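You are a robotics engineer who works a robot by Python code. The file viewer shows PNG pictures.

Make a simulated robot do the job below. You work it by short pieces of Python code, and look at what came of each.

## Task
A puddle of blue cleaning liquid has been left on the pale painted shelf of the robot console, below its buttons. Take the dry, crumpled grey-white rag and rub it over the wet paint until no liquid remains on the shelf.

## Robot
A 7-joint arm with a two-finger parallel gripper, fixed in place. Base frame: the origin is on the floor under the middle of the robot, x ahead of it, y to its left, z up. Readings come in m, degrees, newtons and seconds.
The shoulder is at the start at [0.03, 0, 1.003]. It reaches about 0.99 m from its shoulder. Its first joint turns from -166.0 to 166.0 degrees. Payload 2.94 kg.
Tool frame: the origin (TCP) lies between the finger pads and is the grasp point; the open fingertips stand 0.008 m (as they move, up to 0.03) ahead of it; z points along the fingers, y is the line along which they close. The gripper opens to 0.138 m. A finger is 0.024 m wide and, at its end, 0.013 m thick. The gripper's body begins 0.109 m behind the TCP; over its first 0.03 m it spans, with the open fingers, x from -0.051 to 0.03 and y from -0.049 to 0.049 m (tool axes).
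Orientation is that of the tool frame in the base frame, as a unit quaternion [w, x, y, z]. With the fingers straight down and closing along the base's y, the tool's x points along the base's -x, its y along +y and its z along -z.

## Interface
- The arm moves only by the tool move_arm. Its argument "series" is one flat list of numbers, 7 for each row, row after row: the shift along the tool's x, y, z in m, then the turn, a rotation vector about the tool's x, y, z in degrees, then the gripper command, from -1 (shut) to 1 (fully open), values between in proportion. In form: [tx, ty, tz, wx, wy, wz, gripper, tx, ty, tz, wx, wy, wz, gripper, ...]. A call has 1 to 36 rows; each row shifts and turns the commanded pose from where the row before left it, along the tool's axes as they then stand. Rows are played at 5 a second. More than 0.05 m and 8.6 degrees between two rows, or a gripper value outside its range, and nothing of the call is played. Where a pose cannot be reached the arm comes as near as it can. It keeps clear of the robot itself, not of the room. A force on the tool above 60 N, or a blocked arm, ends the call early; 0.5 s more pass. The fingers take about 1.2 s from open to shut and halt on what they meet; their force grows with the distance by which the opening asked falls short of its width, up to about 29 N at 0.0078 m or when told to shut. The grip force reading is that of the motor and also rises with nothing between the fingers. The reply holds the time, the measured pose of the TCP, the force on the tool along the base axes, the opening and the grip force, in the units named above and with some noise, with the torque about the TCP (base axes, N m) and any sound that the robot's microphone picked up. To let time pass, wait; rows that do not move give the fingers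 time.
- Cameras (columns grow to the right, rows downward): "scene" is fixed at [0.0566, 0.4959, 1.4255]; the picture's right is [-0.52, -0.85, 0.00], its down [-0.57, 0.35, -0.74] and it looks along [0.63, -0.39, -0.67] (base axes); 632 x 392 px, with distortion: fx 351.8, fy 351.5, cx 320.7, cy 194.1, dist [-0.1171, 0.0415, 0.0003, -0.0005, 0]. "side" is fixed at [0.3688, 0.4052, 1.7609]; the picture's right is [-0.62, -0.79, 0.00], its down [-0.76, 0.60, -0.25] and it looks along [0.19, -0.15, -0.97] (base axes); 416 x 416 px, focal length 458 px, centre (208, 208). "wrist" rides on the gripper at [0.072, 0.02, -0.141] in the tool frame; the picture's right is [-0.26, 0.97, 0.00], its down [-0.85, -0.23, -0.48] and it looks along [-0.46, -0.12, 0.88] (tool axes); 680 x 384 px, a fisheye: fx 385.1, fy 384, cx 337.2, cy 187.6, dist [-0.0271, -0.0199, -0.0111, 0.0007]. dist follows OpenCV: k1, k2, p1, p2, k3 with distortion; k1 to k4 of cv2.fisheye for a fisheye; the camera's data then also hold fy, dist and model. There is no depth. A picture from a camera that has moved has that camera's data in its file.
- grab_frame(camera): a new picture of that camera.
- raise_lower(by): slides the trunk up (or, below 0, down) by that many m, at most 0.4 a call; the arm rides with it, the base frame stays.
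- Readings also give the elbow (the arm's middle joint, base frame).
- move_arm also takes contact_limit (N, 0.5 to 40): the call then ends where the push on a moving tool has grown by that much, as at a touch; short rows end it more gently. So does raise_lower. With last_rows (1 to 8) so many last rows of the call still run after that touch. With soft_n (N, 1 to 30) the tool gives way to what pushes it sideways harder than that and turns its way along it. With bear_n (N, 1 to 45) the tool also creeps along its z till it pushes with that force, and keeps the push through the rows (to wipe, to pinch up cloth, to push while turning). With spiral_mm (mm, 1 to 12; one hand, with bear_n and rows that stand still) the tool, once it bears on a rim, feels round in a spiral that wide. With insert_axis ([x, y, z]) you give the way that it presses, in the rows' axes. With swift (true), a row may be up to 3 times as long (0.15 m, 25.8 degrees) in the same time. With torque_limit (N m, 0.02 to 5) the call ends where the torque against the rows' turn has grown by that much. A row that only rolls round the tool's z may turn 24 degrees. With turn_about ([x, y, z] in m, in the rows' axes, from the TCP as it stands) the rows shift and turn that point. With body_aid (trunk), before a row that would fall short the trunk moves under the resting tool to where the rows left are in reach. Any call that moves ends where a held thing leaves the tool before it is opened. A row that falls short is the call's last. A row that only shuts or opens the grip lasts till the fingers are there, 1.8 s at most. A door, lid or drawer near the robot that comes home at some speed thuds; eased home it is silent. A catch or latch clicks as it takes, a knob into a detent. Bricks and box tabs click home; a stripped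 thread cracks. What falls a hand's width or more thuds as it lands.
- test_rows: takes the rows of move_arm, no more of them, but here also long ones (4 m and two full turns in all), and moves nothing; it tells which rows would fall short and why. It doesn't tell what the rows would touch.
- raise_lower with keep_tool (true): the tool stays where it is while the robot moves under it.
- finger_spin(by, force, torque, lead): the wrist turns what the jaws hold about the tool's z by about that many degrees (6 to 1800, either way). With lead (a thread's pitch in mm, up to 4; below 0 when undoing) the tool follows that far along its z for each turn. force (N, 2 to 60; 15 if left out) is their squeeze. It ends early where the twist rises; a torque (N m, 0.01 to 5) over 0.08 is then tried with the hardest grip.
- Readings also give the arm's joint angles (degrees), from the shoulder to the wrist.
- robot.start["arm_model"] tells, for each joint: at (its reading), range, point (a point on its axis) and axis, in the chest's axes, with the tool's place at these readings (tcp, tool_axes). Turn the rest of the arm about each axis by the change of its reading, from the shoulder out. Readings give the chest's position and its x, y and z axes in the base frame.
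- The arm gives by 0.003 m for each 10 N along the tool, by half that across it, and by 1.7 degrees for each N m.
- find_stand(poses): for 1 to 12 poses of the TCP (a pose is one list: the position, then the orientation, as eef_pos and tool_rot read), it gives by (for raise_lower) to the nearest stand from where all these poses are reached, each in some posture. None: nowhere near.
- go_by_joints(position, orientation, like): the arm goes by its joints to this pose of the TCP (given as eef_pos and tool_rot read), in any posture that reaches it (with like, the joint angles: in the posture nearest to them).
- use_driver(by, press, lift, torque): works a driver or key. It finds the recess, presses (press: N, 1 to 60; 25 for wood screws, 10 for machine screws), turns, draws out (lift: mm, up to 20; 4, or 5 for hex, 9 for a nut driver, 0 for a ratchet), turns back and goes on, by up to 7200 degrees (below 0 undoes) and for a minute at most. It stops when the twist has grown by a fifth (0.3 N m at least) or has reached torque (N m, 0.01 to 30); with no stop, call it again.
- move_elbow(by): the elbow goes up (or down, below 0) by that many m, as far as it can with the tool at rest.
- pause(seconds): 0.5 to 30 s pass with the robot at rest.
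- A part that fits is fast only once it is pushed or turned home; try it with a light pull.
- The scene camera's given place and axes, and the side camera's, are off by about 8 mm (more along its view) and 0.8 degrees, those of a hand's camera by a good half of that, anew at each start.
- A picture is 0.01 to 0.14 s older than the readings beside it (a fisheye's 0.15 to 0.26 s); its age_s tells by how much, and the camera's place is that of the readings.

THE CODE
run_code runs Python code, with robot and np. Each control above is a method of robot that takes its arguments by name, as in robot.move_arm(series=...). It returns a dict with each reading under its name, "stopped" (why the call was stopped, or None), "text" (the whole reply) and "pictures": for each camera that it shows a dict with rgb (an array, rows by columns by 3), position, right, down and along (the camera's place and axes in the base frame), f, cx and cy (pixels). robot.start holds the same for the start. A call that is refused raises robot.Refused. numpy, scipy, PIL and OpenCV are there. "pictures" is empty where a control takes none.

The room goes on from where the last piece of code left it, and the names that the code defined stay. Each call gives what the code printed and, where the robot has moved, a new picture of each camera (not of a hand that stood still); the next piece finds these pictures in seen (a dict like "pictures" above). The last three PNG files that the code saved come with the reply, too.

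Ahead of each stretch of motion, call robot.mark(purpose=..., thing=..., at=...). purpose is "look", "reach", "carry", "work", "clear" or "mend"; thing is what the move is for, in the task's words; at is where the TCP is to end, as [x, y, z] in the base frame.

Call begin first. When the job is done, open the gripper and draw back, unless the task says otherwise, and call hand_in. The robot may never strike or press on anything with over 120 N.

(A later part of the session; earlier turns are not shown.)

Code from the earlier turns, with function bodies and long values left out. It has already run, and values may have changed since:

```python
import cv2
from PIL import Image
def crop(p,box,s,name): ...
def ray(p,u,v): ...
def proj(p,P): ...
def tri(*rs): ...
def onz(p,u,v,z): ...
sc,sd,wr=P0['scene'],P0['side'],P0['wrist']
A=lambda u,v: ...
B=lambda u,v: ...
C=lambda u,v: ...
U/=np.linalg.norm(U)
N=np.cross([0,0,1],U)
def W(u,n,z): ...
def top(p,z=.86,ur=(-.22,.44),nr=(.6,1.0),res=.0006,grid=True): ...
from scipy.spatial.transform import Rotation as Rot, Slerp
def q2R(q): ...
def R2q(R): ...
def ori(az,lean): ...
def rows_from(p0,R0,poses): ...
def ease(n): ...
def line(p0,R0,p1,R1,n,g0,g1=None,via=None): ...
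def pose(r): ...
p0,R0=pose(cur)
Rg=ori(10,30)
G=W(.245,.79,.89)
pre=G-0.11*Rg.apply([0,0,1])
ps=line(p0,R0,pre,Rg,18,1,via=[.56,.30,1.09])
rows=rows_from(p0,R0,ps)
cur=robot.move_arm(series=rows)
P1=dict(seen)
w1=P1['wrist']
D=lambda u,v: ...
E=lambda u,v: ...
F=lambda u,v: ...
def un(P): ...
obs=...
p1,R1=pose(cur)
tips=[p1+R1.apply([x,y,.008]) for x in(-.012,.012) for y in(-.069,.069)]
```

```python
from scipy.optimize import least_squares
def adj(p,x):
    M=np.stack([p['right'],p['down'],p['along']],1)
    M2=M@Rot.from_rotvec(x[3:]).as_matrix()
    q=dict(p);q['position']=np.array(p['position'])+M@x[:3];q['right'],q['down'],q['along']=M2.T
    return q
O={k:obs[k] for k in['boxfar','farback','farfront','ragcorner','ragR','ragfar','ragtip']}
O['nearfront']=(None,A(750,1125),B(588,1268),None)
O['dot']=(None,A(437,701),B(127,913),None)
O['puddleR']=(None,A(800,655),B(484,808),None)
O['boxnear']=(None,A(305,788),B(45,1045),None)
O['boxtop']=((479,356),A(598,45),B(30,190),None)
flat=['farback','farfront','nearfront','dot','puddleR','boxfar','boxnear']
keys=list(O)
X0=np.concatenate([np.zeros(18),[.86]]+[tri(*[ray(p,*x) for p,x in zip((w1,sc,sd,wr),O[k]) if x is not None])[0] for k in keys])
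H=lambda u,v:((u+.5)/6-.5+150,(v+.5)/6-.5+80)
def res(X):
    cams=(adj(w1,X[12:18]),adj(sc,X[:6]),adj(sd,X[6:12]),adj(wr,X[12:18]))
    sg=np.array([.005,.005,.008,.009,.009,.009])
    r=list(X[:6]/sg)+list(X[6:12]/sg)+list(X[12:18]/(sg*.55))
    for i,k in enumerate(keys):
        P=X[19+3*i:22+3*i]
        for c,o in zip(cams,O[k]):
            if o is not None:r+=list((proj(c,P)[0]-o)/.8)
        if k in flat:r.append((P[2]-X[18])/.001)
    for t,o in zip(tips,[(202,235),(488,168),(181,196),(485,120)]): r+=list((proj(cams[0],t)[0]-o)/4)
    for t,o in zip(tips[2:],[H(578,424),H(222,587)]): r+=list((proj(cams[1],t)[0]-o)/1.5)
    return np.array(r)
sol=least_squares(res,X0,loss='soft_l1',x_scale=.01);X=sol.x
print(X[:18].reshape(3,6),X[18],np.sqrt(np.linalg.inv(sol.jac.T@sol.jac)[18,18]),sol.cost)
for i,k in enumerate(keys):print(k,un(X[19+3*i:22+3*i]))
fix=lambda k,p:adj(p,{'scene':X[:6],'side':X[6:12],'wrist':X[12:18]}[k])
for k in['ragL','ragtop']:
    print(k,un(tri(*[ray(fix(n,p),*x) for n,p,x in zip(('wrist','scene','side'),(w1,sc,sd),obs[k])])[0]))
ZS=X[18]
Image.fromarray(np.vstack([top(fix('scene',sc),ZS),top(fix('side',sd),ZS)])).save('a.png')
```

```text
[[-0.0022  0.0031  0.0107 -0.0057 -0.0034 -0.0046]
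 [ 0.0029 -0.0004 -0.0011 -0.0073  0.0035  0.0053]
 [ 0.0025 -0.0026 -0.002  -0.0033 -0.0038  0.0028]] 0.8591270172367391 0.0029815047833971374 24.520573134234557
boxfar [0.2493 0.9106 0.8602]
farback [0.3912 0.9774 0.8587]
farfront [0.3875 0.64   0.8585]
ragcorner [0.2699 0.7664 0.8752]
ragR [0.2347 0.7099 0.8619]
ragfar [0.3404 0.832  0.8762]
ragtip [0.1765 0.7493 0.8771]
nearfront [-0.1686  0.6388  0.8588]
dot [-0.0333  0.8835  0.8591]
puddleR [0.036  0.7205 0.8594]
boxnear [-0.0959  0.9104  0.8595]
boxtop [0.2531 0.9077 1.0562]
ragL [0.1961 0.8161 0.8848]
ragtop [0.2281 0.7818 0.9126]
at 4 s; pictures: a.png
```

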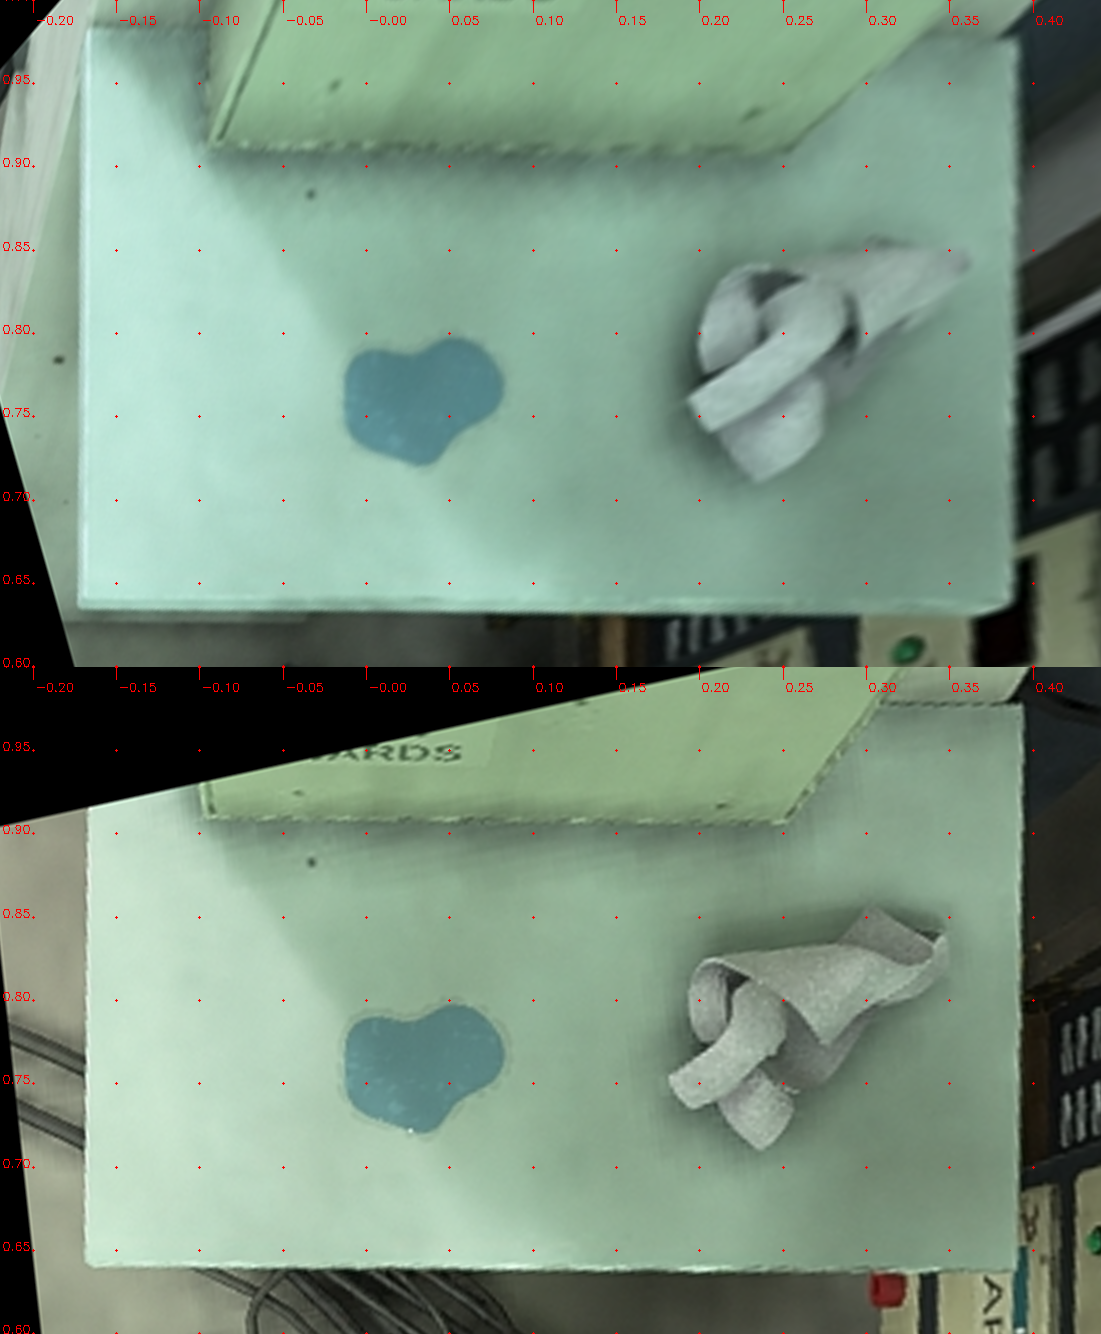

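```python
zt=Rg.apply([0,0,1])
ext=lambda w:0.03-0.104+np.sqrt(0.104**2-(w/2-0.005)**2)
T=W(.242,.792,.873)
G=T-ext(.138)*zt
p1,R1=pose(cur)
rows=rows_from(p1,R1,line(p1,R1,G,Rg,10,1))
print(G,robot.test_rows(series=rows)['text'])
robot.mark(purpose='reach',thing='rag',at=[float(x) for x in G])
cur=robot.move_arm(series=rows);print(cur['text'])
```

```text
[0.7254 0.3917 0.8799] every row is in reach
time_s: 6.4
eef_pos: [0.7244, 0.3916, 0.8792]
tool_rot: [0.258, -0.083, 0.962, 0.023]
contact_force: [0.5, 0.3, 0.7]
ft_torque: [-0.01, -0.04, -0.04]
grip_width: 0.1379
grasp_force: 0.0
joint angles: [-31.5, 57.9, 4.5, 46.1, -20.1, 49.5, 32.6]
elbow: [0.3024, 0.1741, 1.165]
joints allow a turn about the tool's z of: [160.0, -220.0]
trunk travel left (down, up): [-0.224, 0.23]
chest position: [0.0, -0.0005, 1.0028]
chest axes: [[1.0, 0.0, 0.0001], [0.0, 1.0, 0.0], [-0.0001, 0.0, 1.0]]
at 6 s; pictures: scene, wrist, side
```

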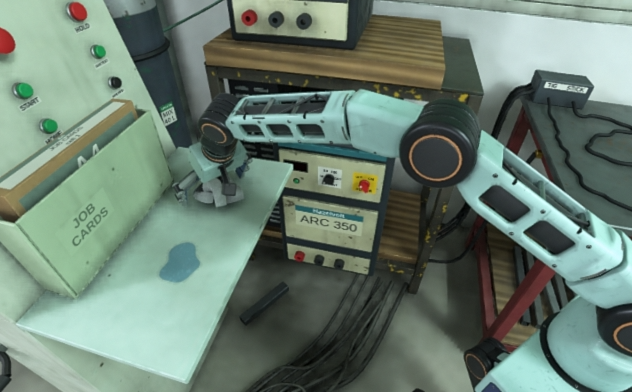

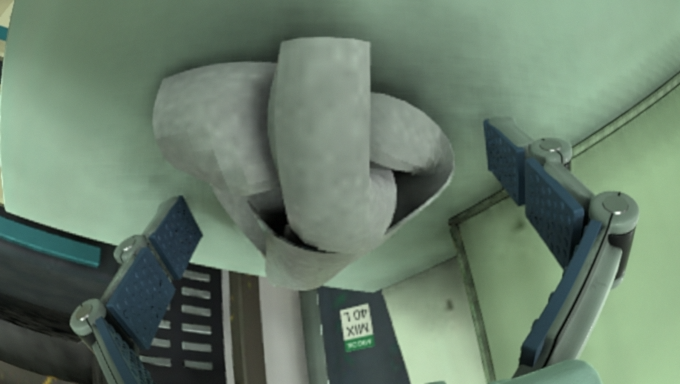

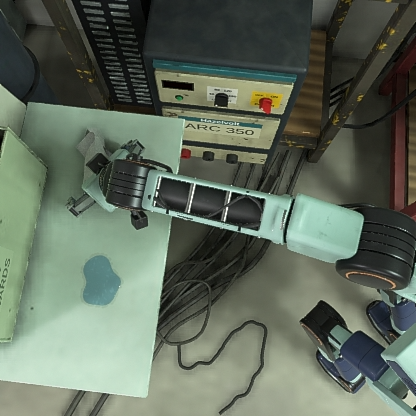

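```python
P2=dict(seen)
p1,R1=pose(cur)
ws=[.122,.106,.09,.074,.058,.04,.02,0,0,0]
ps=[(p1-(min(ext(w),.027)-ext(.138))*zt,R1,w/.069-1) for w in ws]
robot.mark(purpose='reach',thing='rag',at=[float(x) for x in ps[-1][0]])
cur=robot.move_arm(series=rows_from(p1,R1,ps));print(cur['text'])
crop(robot.grab_frame(camera='scene')['pictures']['scene'],(150,110,300,230),7,'a.png')
```

```text
time_s: 19.0
eef_pos: [0.7162, 0.3904, 0.8952]
tool_rot: [0.259, -0.083, 0.962, 0.024]
contact_force: [-0.3, 0.0, 0.2]
mean force: [-0.06, 0.09, 0.03]
ft_torque: [-0.02, 0.0, 0.0]
grip_width: 0.0048
grasp_force: 19.9
joint angles: [-31.7, 55.2, 4.5, 48.7, -19.9, 49.6, 32.9]
elbow: [0.2927, 0.1653, 1.1809]
joints allow a turn about the tool's z of: [160.0, -220.0]
trunk travel left (down, up): [-0.224, 0.23]
chest position: [0.0, -0.0005, 1.0027]
chest axes: [[1.0, 0.0, 0.0], [0.0, 1.0, 0.0], [0.0, 0.0, 1.0]]
at 19 s; pictures: scene, wrist, side, a.png
```

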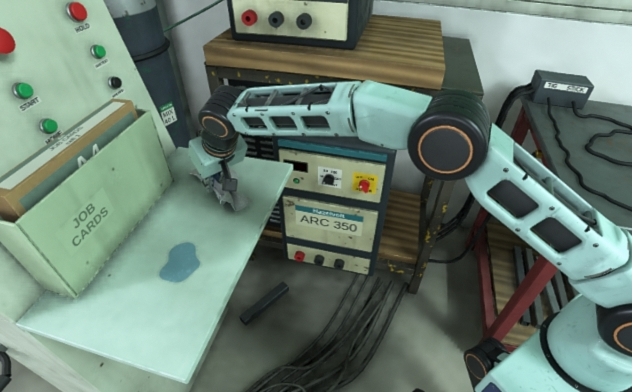

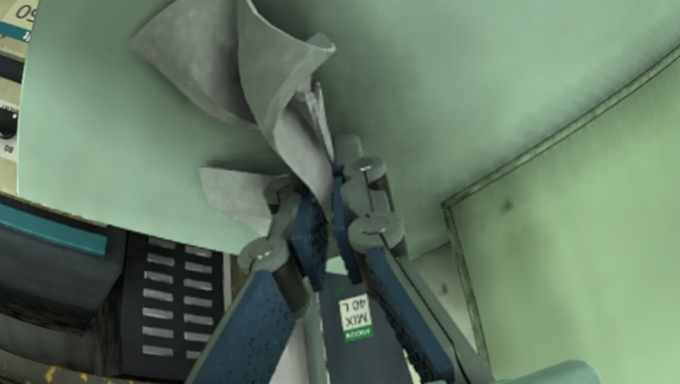

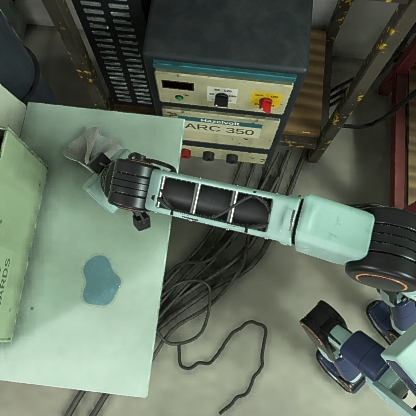

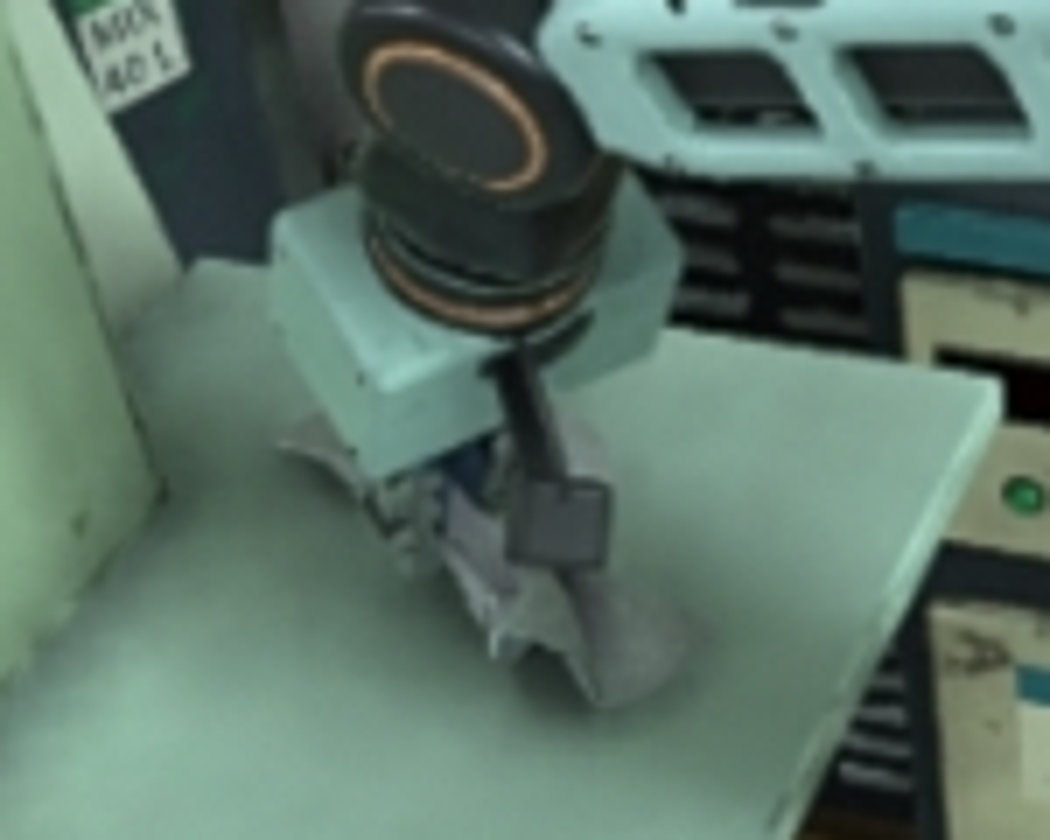

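```python
P3=dict(seen)
p1,R1=pose(cur)
Rw=ori(32,30);zw=Rw.apply([0,0,1])
def tcp_for(u,n,z,R=None):
    R=Rw if R is None else R
    P=W(u,n,0)-.03*R.apply([0,0,1]);P[2]=z;return P
tgt=tcp_for(.125,.76,.922)
via=p1+(tgt-p1)*.2;via[2]=.965
ps=line(p1,R1,tgt,Rw,12,-1,via=via)
rows=rows_from(p1,R1,ps)
print(robot.test_rows(series=rows_from(p1,R1,ps+[(tcp_for(.12,.81,.89),Rw,-1),(tcp_for(-.06,.81,.89),Rw,-1)]))['text'])
robot.mark(purpose='carry',thing='rag',at=[float(x) for x in tgt])
cur=robot.move_arm(series=rows);print(cur['text'])
crop(robot.grab_frame(camera='scene')['pictures']['scene'],(120,150,280,300),7,'a.png')
crop(robot.grab_frame(camera='wrist')['pictures']['wrist'],(140,0,500,300),3,'b.png')
```

```text
every row is in reach
time_s: 22.1
eef_pos: [0.6106, 0.4443, 0.9206]
tool_rot: [0.249, -0.266, 0.929, 0.07]
contact_force: [0.0, -0.2, 0.6]
ft_torque: [0.02, 0.0, -0.06]
grip_width: 0.0048
grasp_force: 19.3
joint angles: [-31.0, 40.8, 13.1, 71.7, -18.9, 39.5, 18.3]
elbow: [0.2486, 0.1418, 1.254]
joints allow a turn about the tool's z of: [190.0, -210.0]
trunk travel left (down, up): [-0.224, 0.23]
chest position: [0.0, -0.0005, 1.0027]
chest axes: [[1.0, 0.0, -0.0001], [0.0, 1.0, -0.0001], [0.0001, 0.0001, 1.0]]
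at 23 s; pictures: scene, wrist, side, a.png, b.png
```

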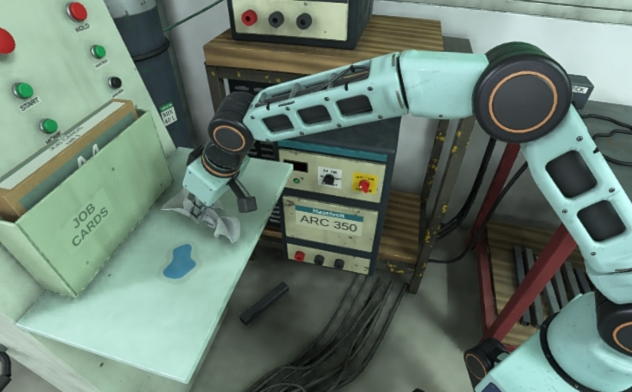

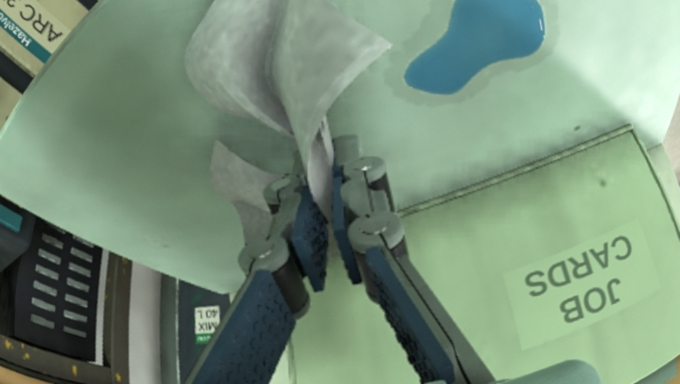

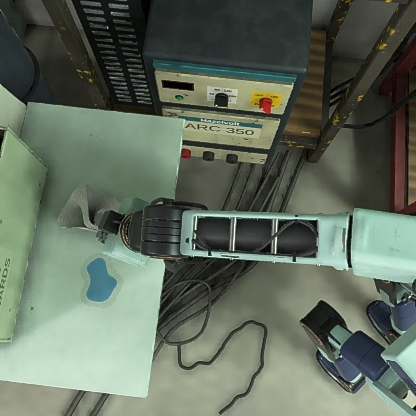

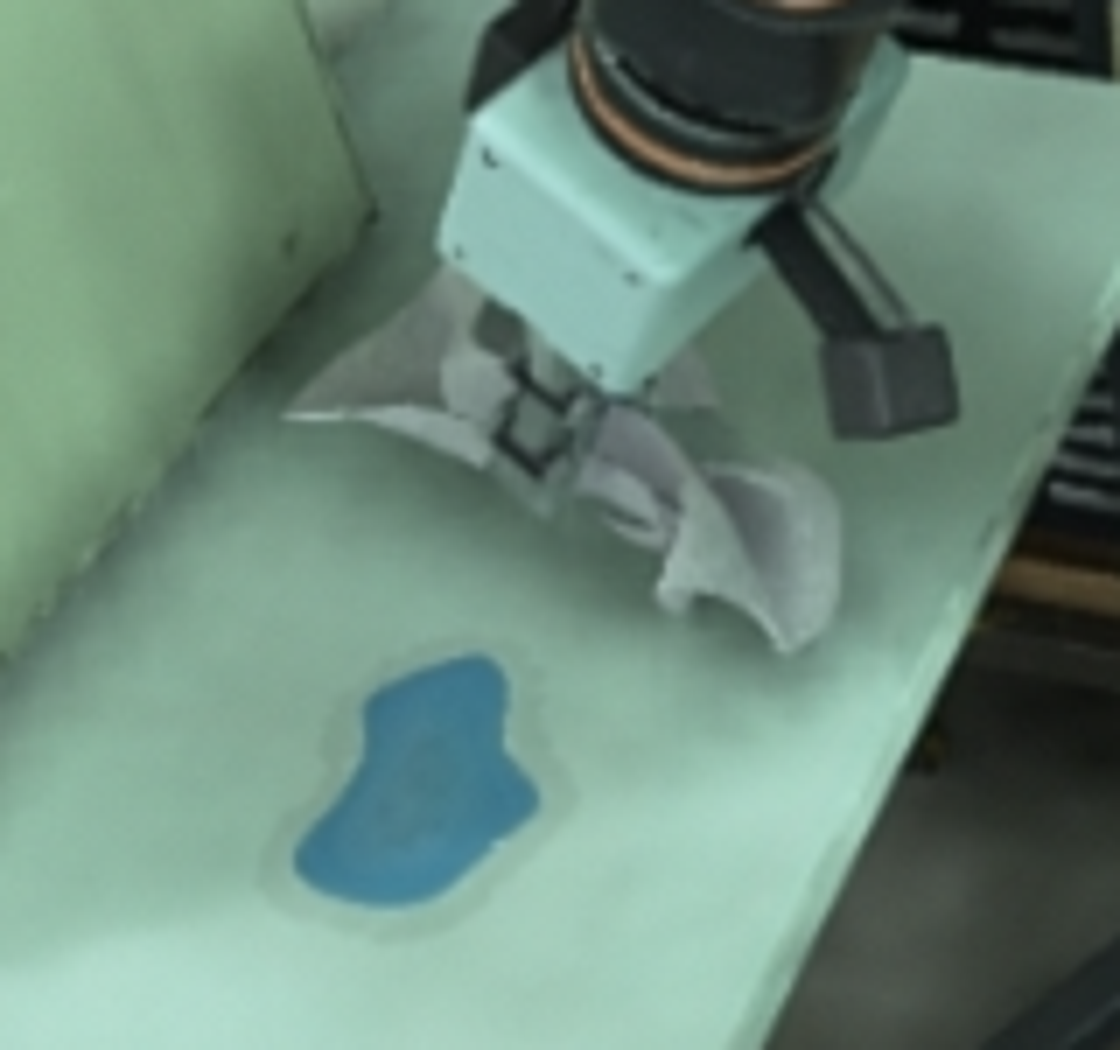

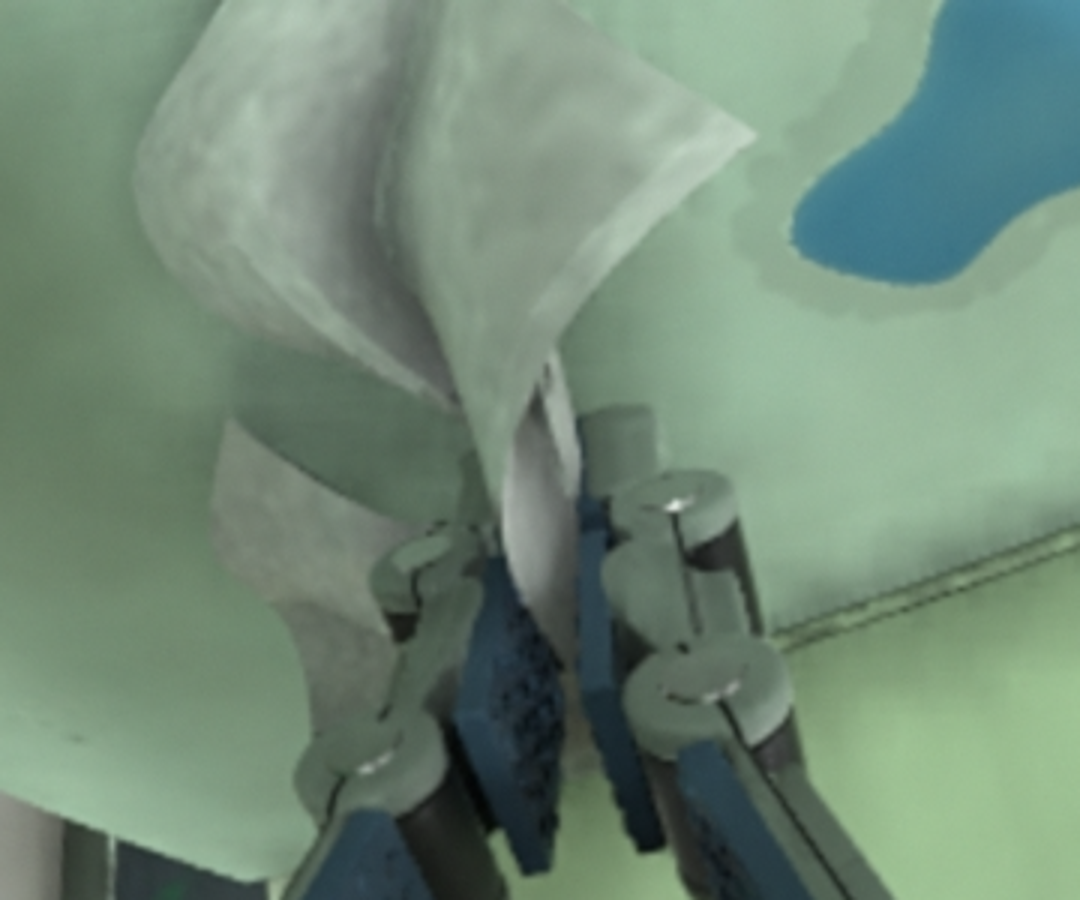

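```python
def grab(k,n=1):
    ps=[robot.grab_frame(camera=k)['pictures'][k] for i in range(n)]
    p=dict(ps[-1]);p['rgb']=np.mean([q['rgb'] for q in ps],0).round().astype(np.uint8);return fix(k,p)
P4={k:grab(k,3) for k in('scene','side','wrist')}
crop(P4['side'],(40,160,180,320),7,'a.png')
Image.fromarray(np.vstack([top(P4[k],ZS,ur=(-.1,.3),nr=(.63,.93),res=.0007) for k in P4])).save('b.png')
```

```text
at 23 s; pictures: a.png, b.png
```

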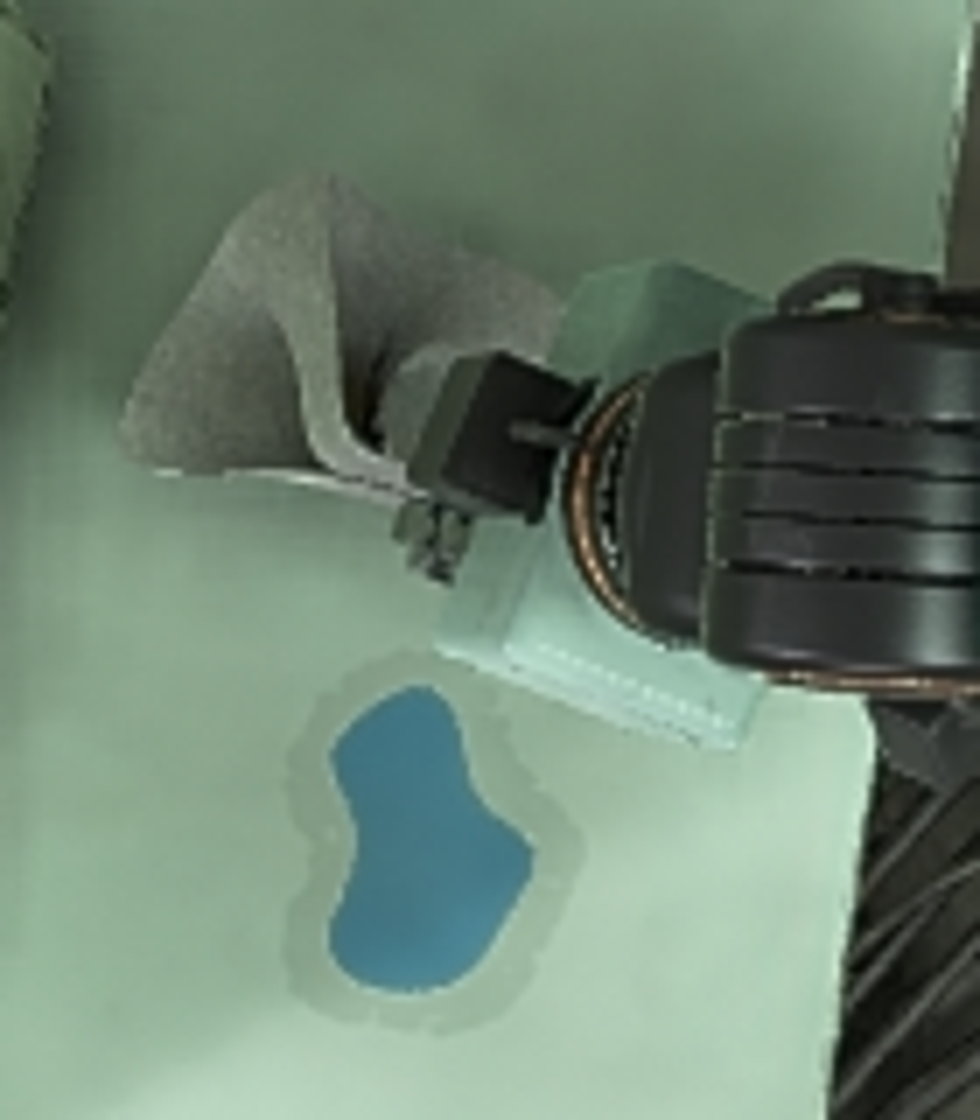

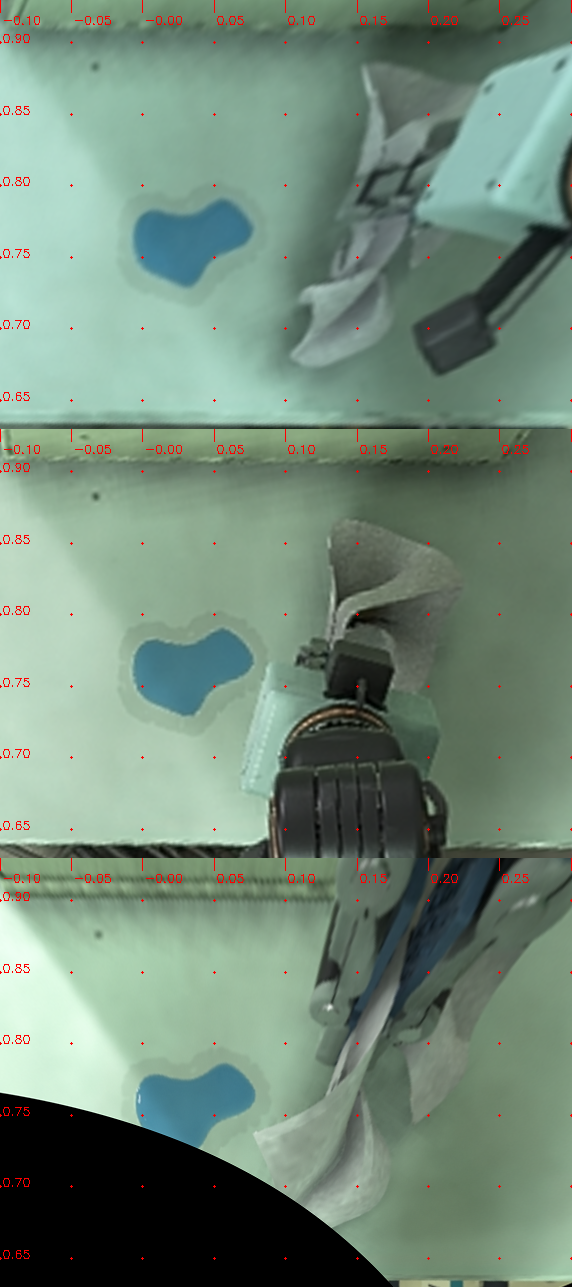

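```python
p1,R1=pose(cur)
tgt=tcp_for(.115,.75,.879)
ps=[(p1+(tgt-p1)*s,Rw,-1) for s in np.arange(1,13)/12]
robot.mark(purpose='work',thing='rag on the wet shelf',at=[float(x) for x in tgt])
cur=robot.move_arm(series=rows_from(p1,R1,ps),contact_limit=3);print(cur['text'])
def views():
    global PV
    PV={k:grab(k,3) for k in('scene','side','wrist')}
    crop(PV['scene'],(100,170,280,340),6,'a.png')
    crop(PV['wrist'],(100,0,600,300),2,'b.png')
views()
```

```text
time_s: 25.8
eef_pos: [0.6008, 0.4449, 0.8947]
tool_rot: [0.248, -0.27, 0.928, 0.073]
contact_force: [-0.1, -0.2, 1.4]
ft_torque: [0.03, -0.03, -0.04]
grip_width: 0.0048
grasp_force: 19.9
joint angles: [-31.6, 41.0, 12.1, 76.0, -19.6, 35.0, 19.6]
elbow: [0.2503, 0.1432, 1.2542]
joints allow a turn about the tool's z of: [200.0, -210.0]
trunk travel left (down, up): [-0.224, 0.23]
chest position: [-0.0001, -0.0006, 1.0027]
chest axes: [[1.0, 0.0, 0.0001], [0.0, 1.0, 0.0001], [-0.0001, -0.0001, 1.0]]
stopped in row 10: the force on the tool changed by as much as was asked; the commanded pose now lies on the row's line, as far along as the tool got
at 26 s; pictures: scene, wrist, side, a.png, b.png
```

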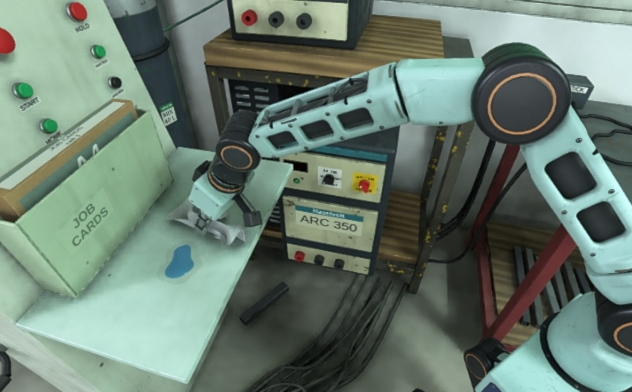

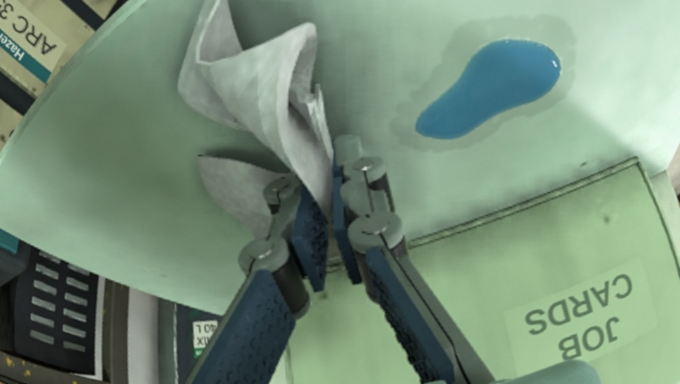

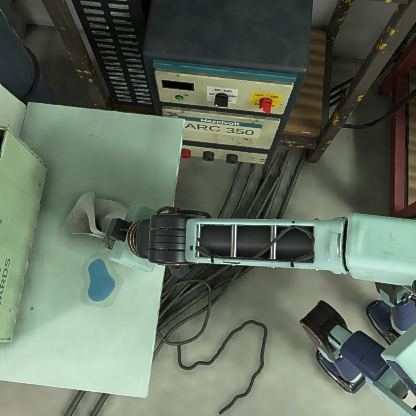

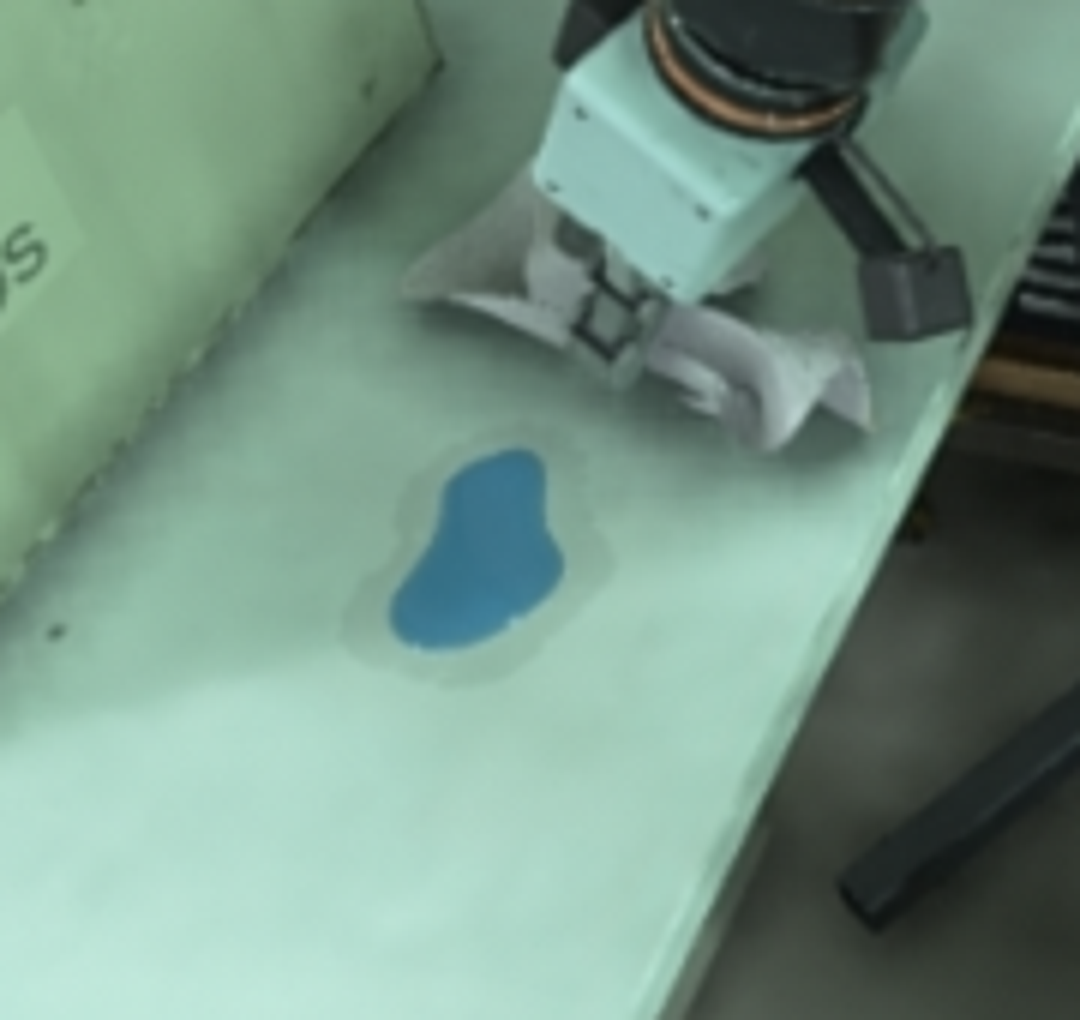

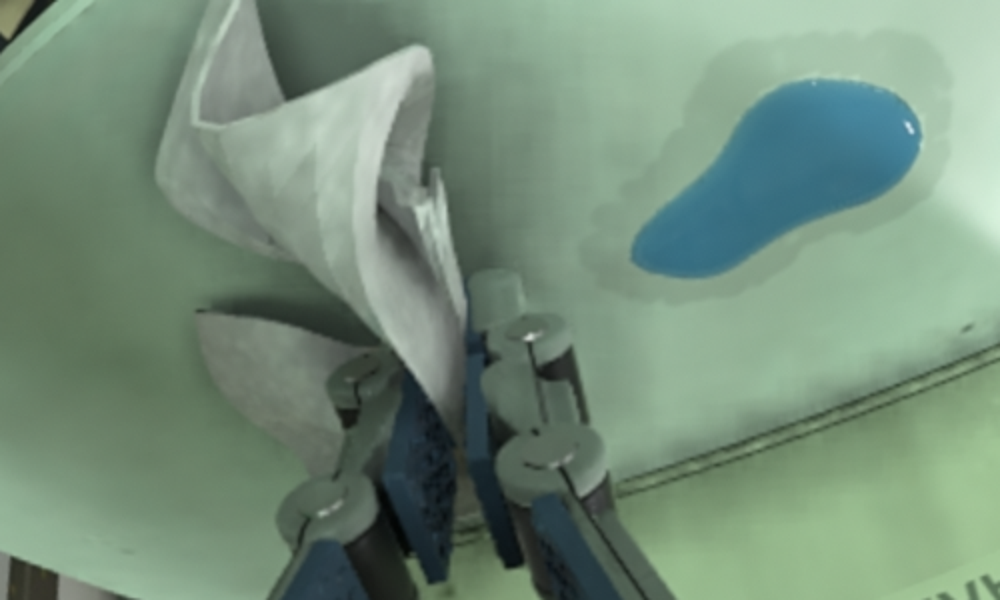

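```python
def tip(r=None):
    p,R=pose(cur if r is None else r);return un(p+.03*R.apply([0,0,1]))
print(tip())
p1,R1=pose(cur)
tgt=tcp_for(-.06,.752,p1[2])
ps=[(p1+(tgt-p1)*s,Rw,-1) for s in np.arange(1,33)/32]
down=[float(x) for x in Rw.inv().apply([0,0,-1])]
robot.mark(purpose='work',thing='rag over the puddle',at=[float(x) for x in tgt])
try: cur=robot.move_arm(series=rows_from(p1,Rw,ps),bear_n=4,insert_axis=down)
except robot.Refused as e:
    print(e);cur=robot.move_arm(series=rows_from(p1,Rw,ps),bear_n=4)
print(cur['text'],tip())
views()
```

```text
[0.117  0.7535 0.8687]
time_s: 32.5
eef_pos: [0.4749, 0.5665, 0.8942]
tool_rot: [0.25, -0.268, 0.928, 0.072]
contact_force: [0.7, -0.5, 4.3]
ft_torque: [0.01, -0.12, -0.07]
grip_width: 0.0048
grasp_force: 19.7
joint angles: [-53.4, 41.5, 5.0, 74.4, -24.8, 38.7, 40.0]
elbow: [0.1835, 0.2131, 1.2501]
joints allow a turn about the tool's z of: [180.0, -230.0]
trunk travel left (down, up): [-0.224, 0.23]
chest position: [-0.0002, -0.0007, 1.0027]
chest axes: [[1.0, 0.0, 0.0003], [0.0, 1.0, 0.0003], [-0.0003, -0.0003, 1.0]] [-0.0579  0.7514  0.8683]
at 34 s; pictures: scene, wrist, side, a.png, b.png
```

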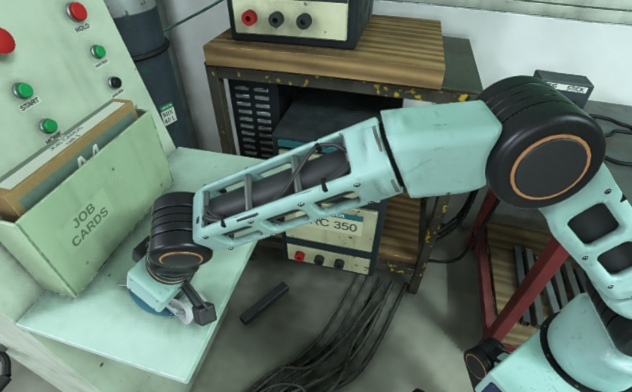

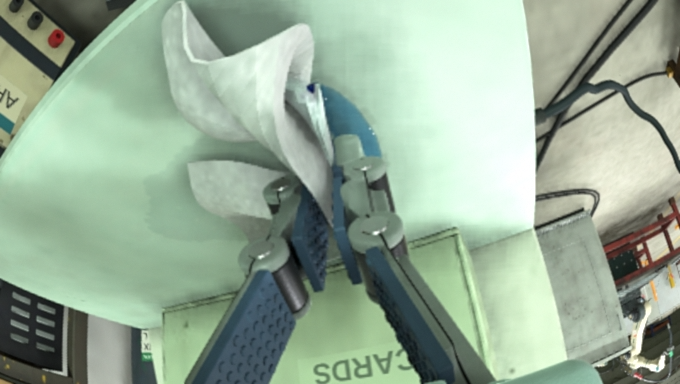

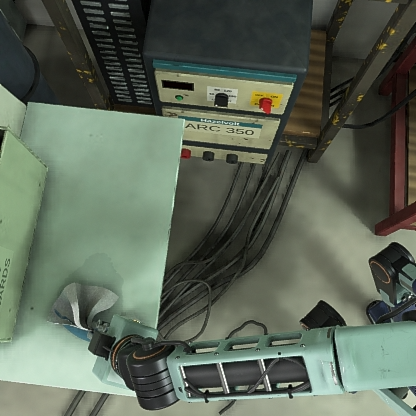

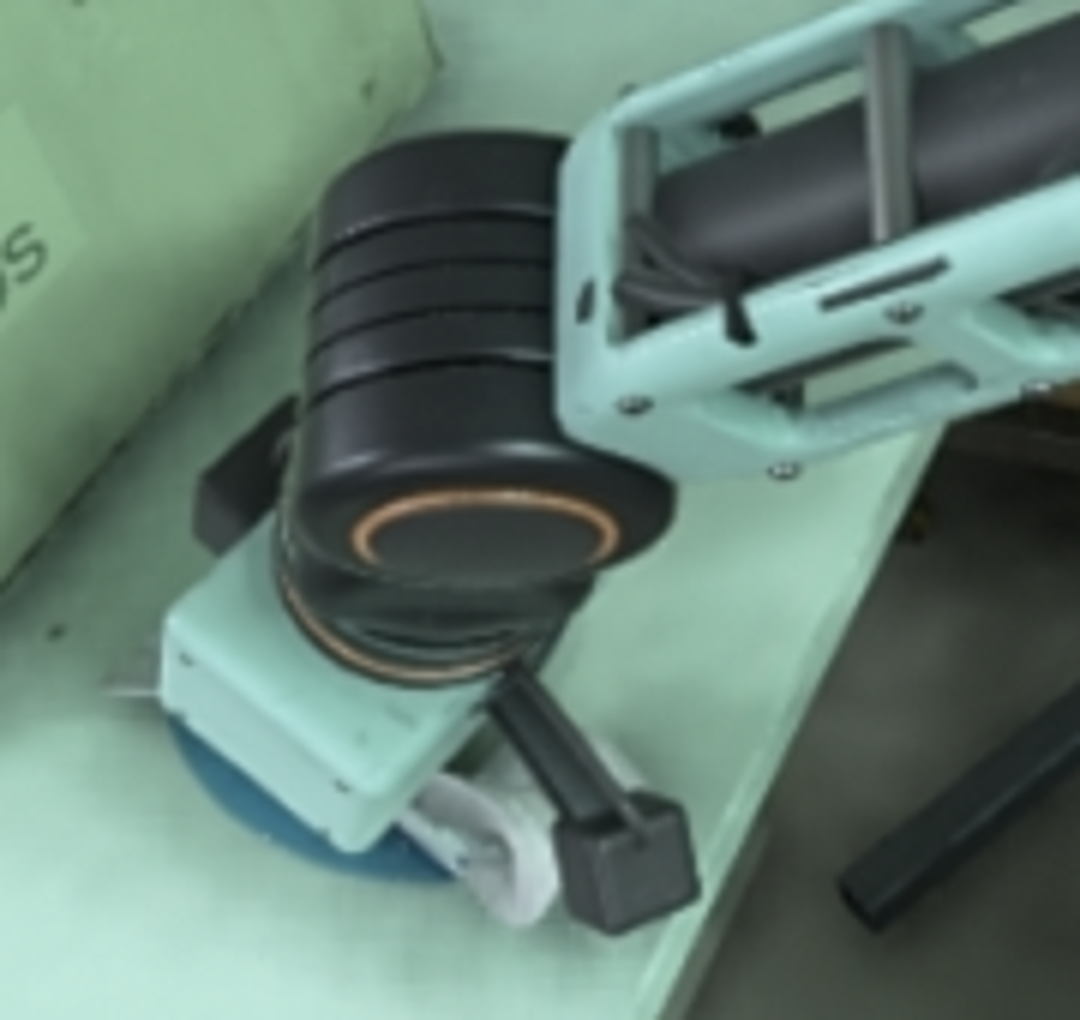

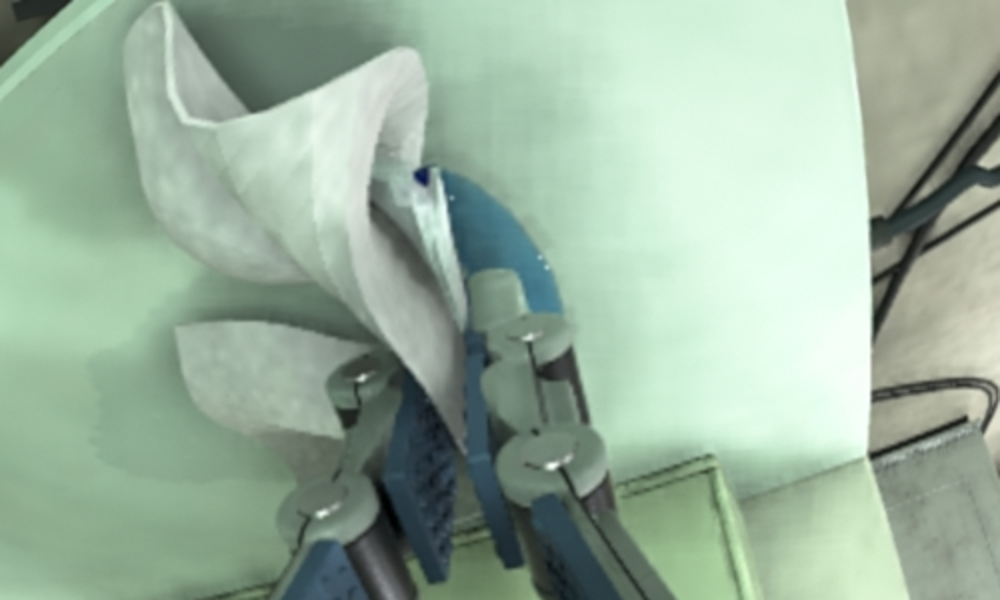

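```python
def maps(name='c.png',ur=(-.18,.2),nr=(.63,.93)):
    Image.fromarray(np.hstack([top(PV[k],ZS,ur=ur,nr=nr,res=.0005) for k in ('side','wrist')])).save(name)
maps('d.png');before=np.array(Image.open('d.png'))
cur=robot.pause(seconds=6);print(cur['text'])
views();maps('d.png');Image.fromarray(np.vstack([before,np.array(Image.open('d.png'))])).save('d.png')
```

```text
time_s: 39.9
eef_pos: [0.475, 0.5665, 0.8942]
tool_rot: [0.25, -0.268, 0.928, 0.072]
contact_force: [0.7, -0.9, 3.4]
mean force: [0.36, -0.78, 3.85]
ft_torque: [0.0, -0.1, -0.1]
grip_width: 0.0048
grasp_force: 19.7
joint angles: [-53.3, 41.5, 5.0, 74.4, -24.7, 38.7, 39.9]
elbow: [0.1835, 0.2131, 1.2501]
trunk travel left (down, up): [-0.224, 0.23]
chest position: [-0.0002, -0.0008, 1.0027]
chest axes: [[1.0, 0.0, 0.0003], [0.0, 1.0, 0.0004], [-0.0003, -0.0004, 1.0]]
at 40 s; pictures: scene, wrist, side, a.png, b.png, d.png
```

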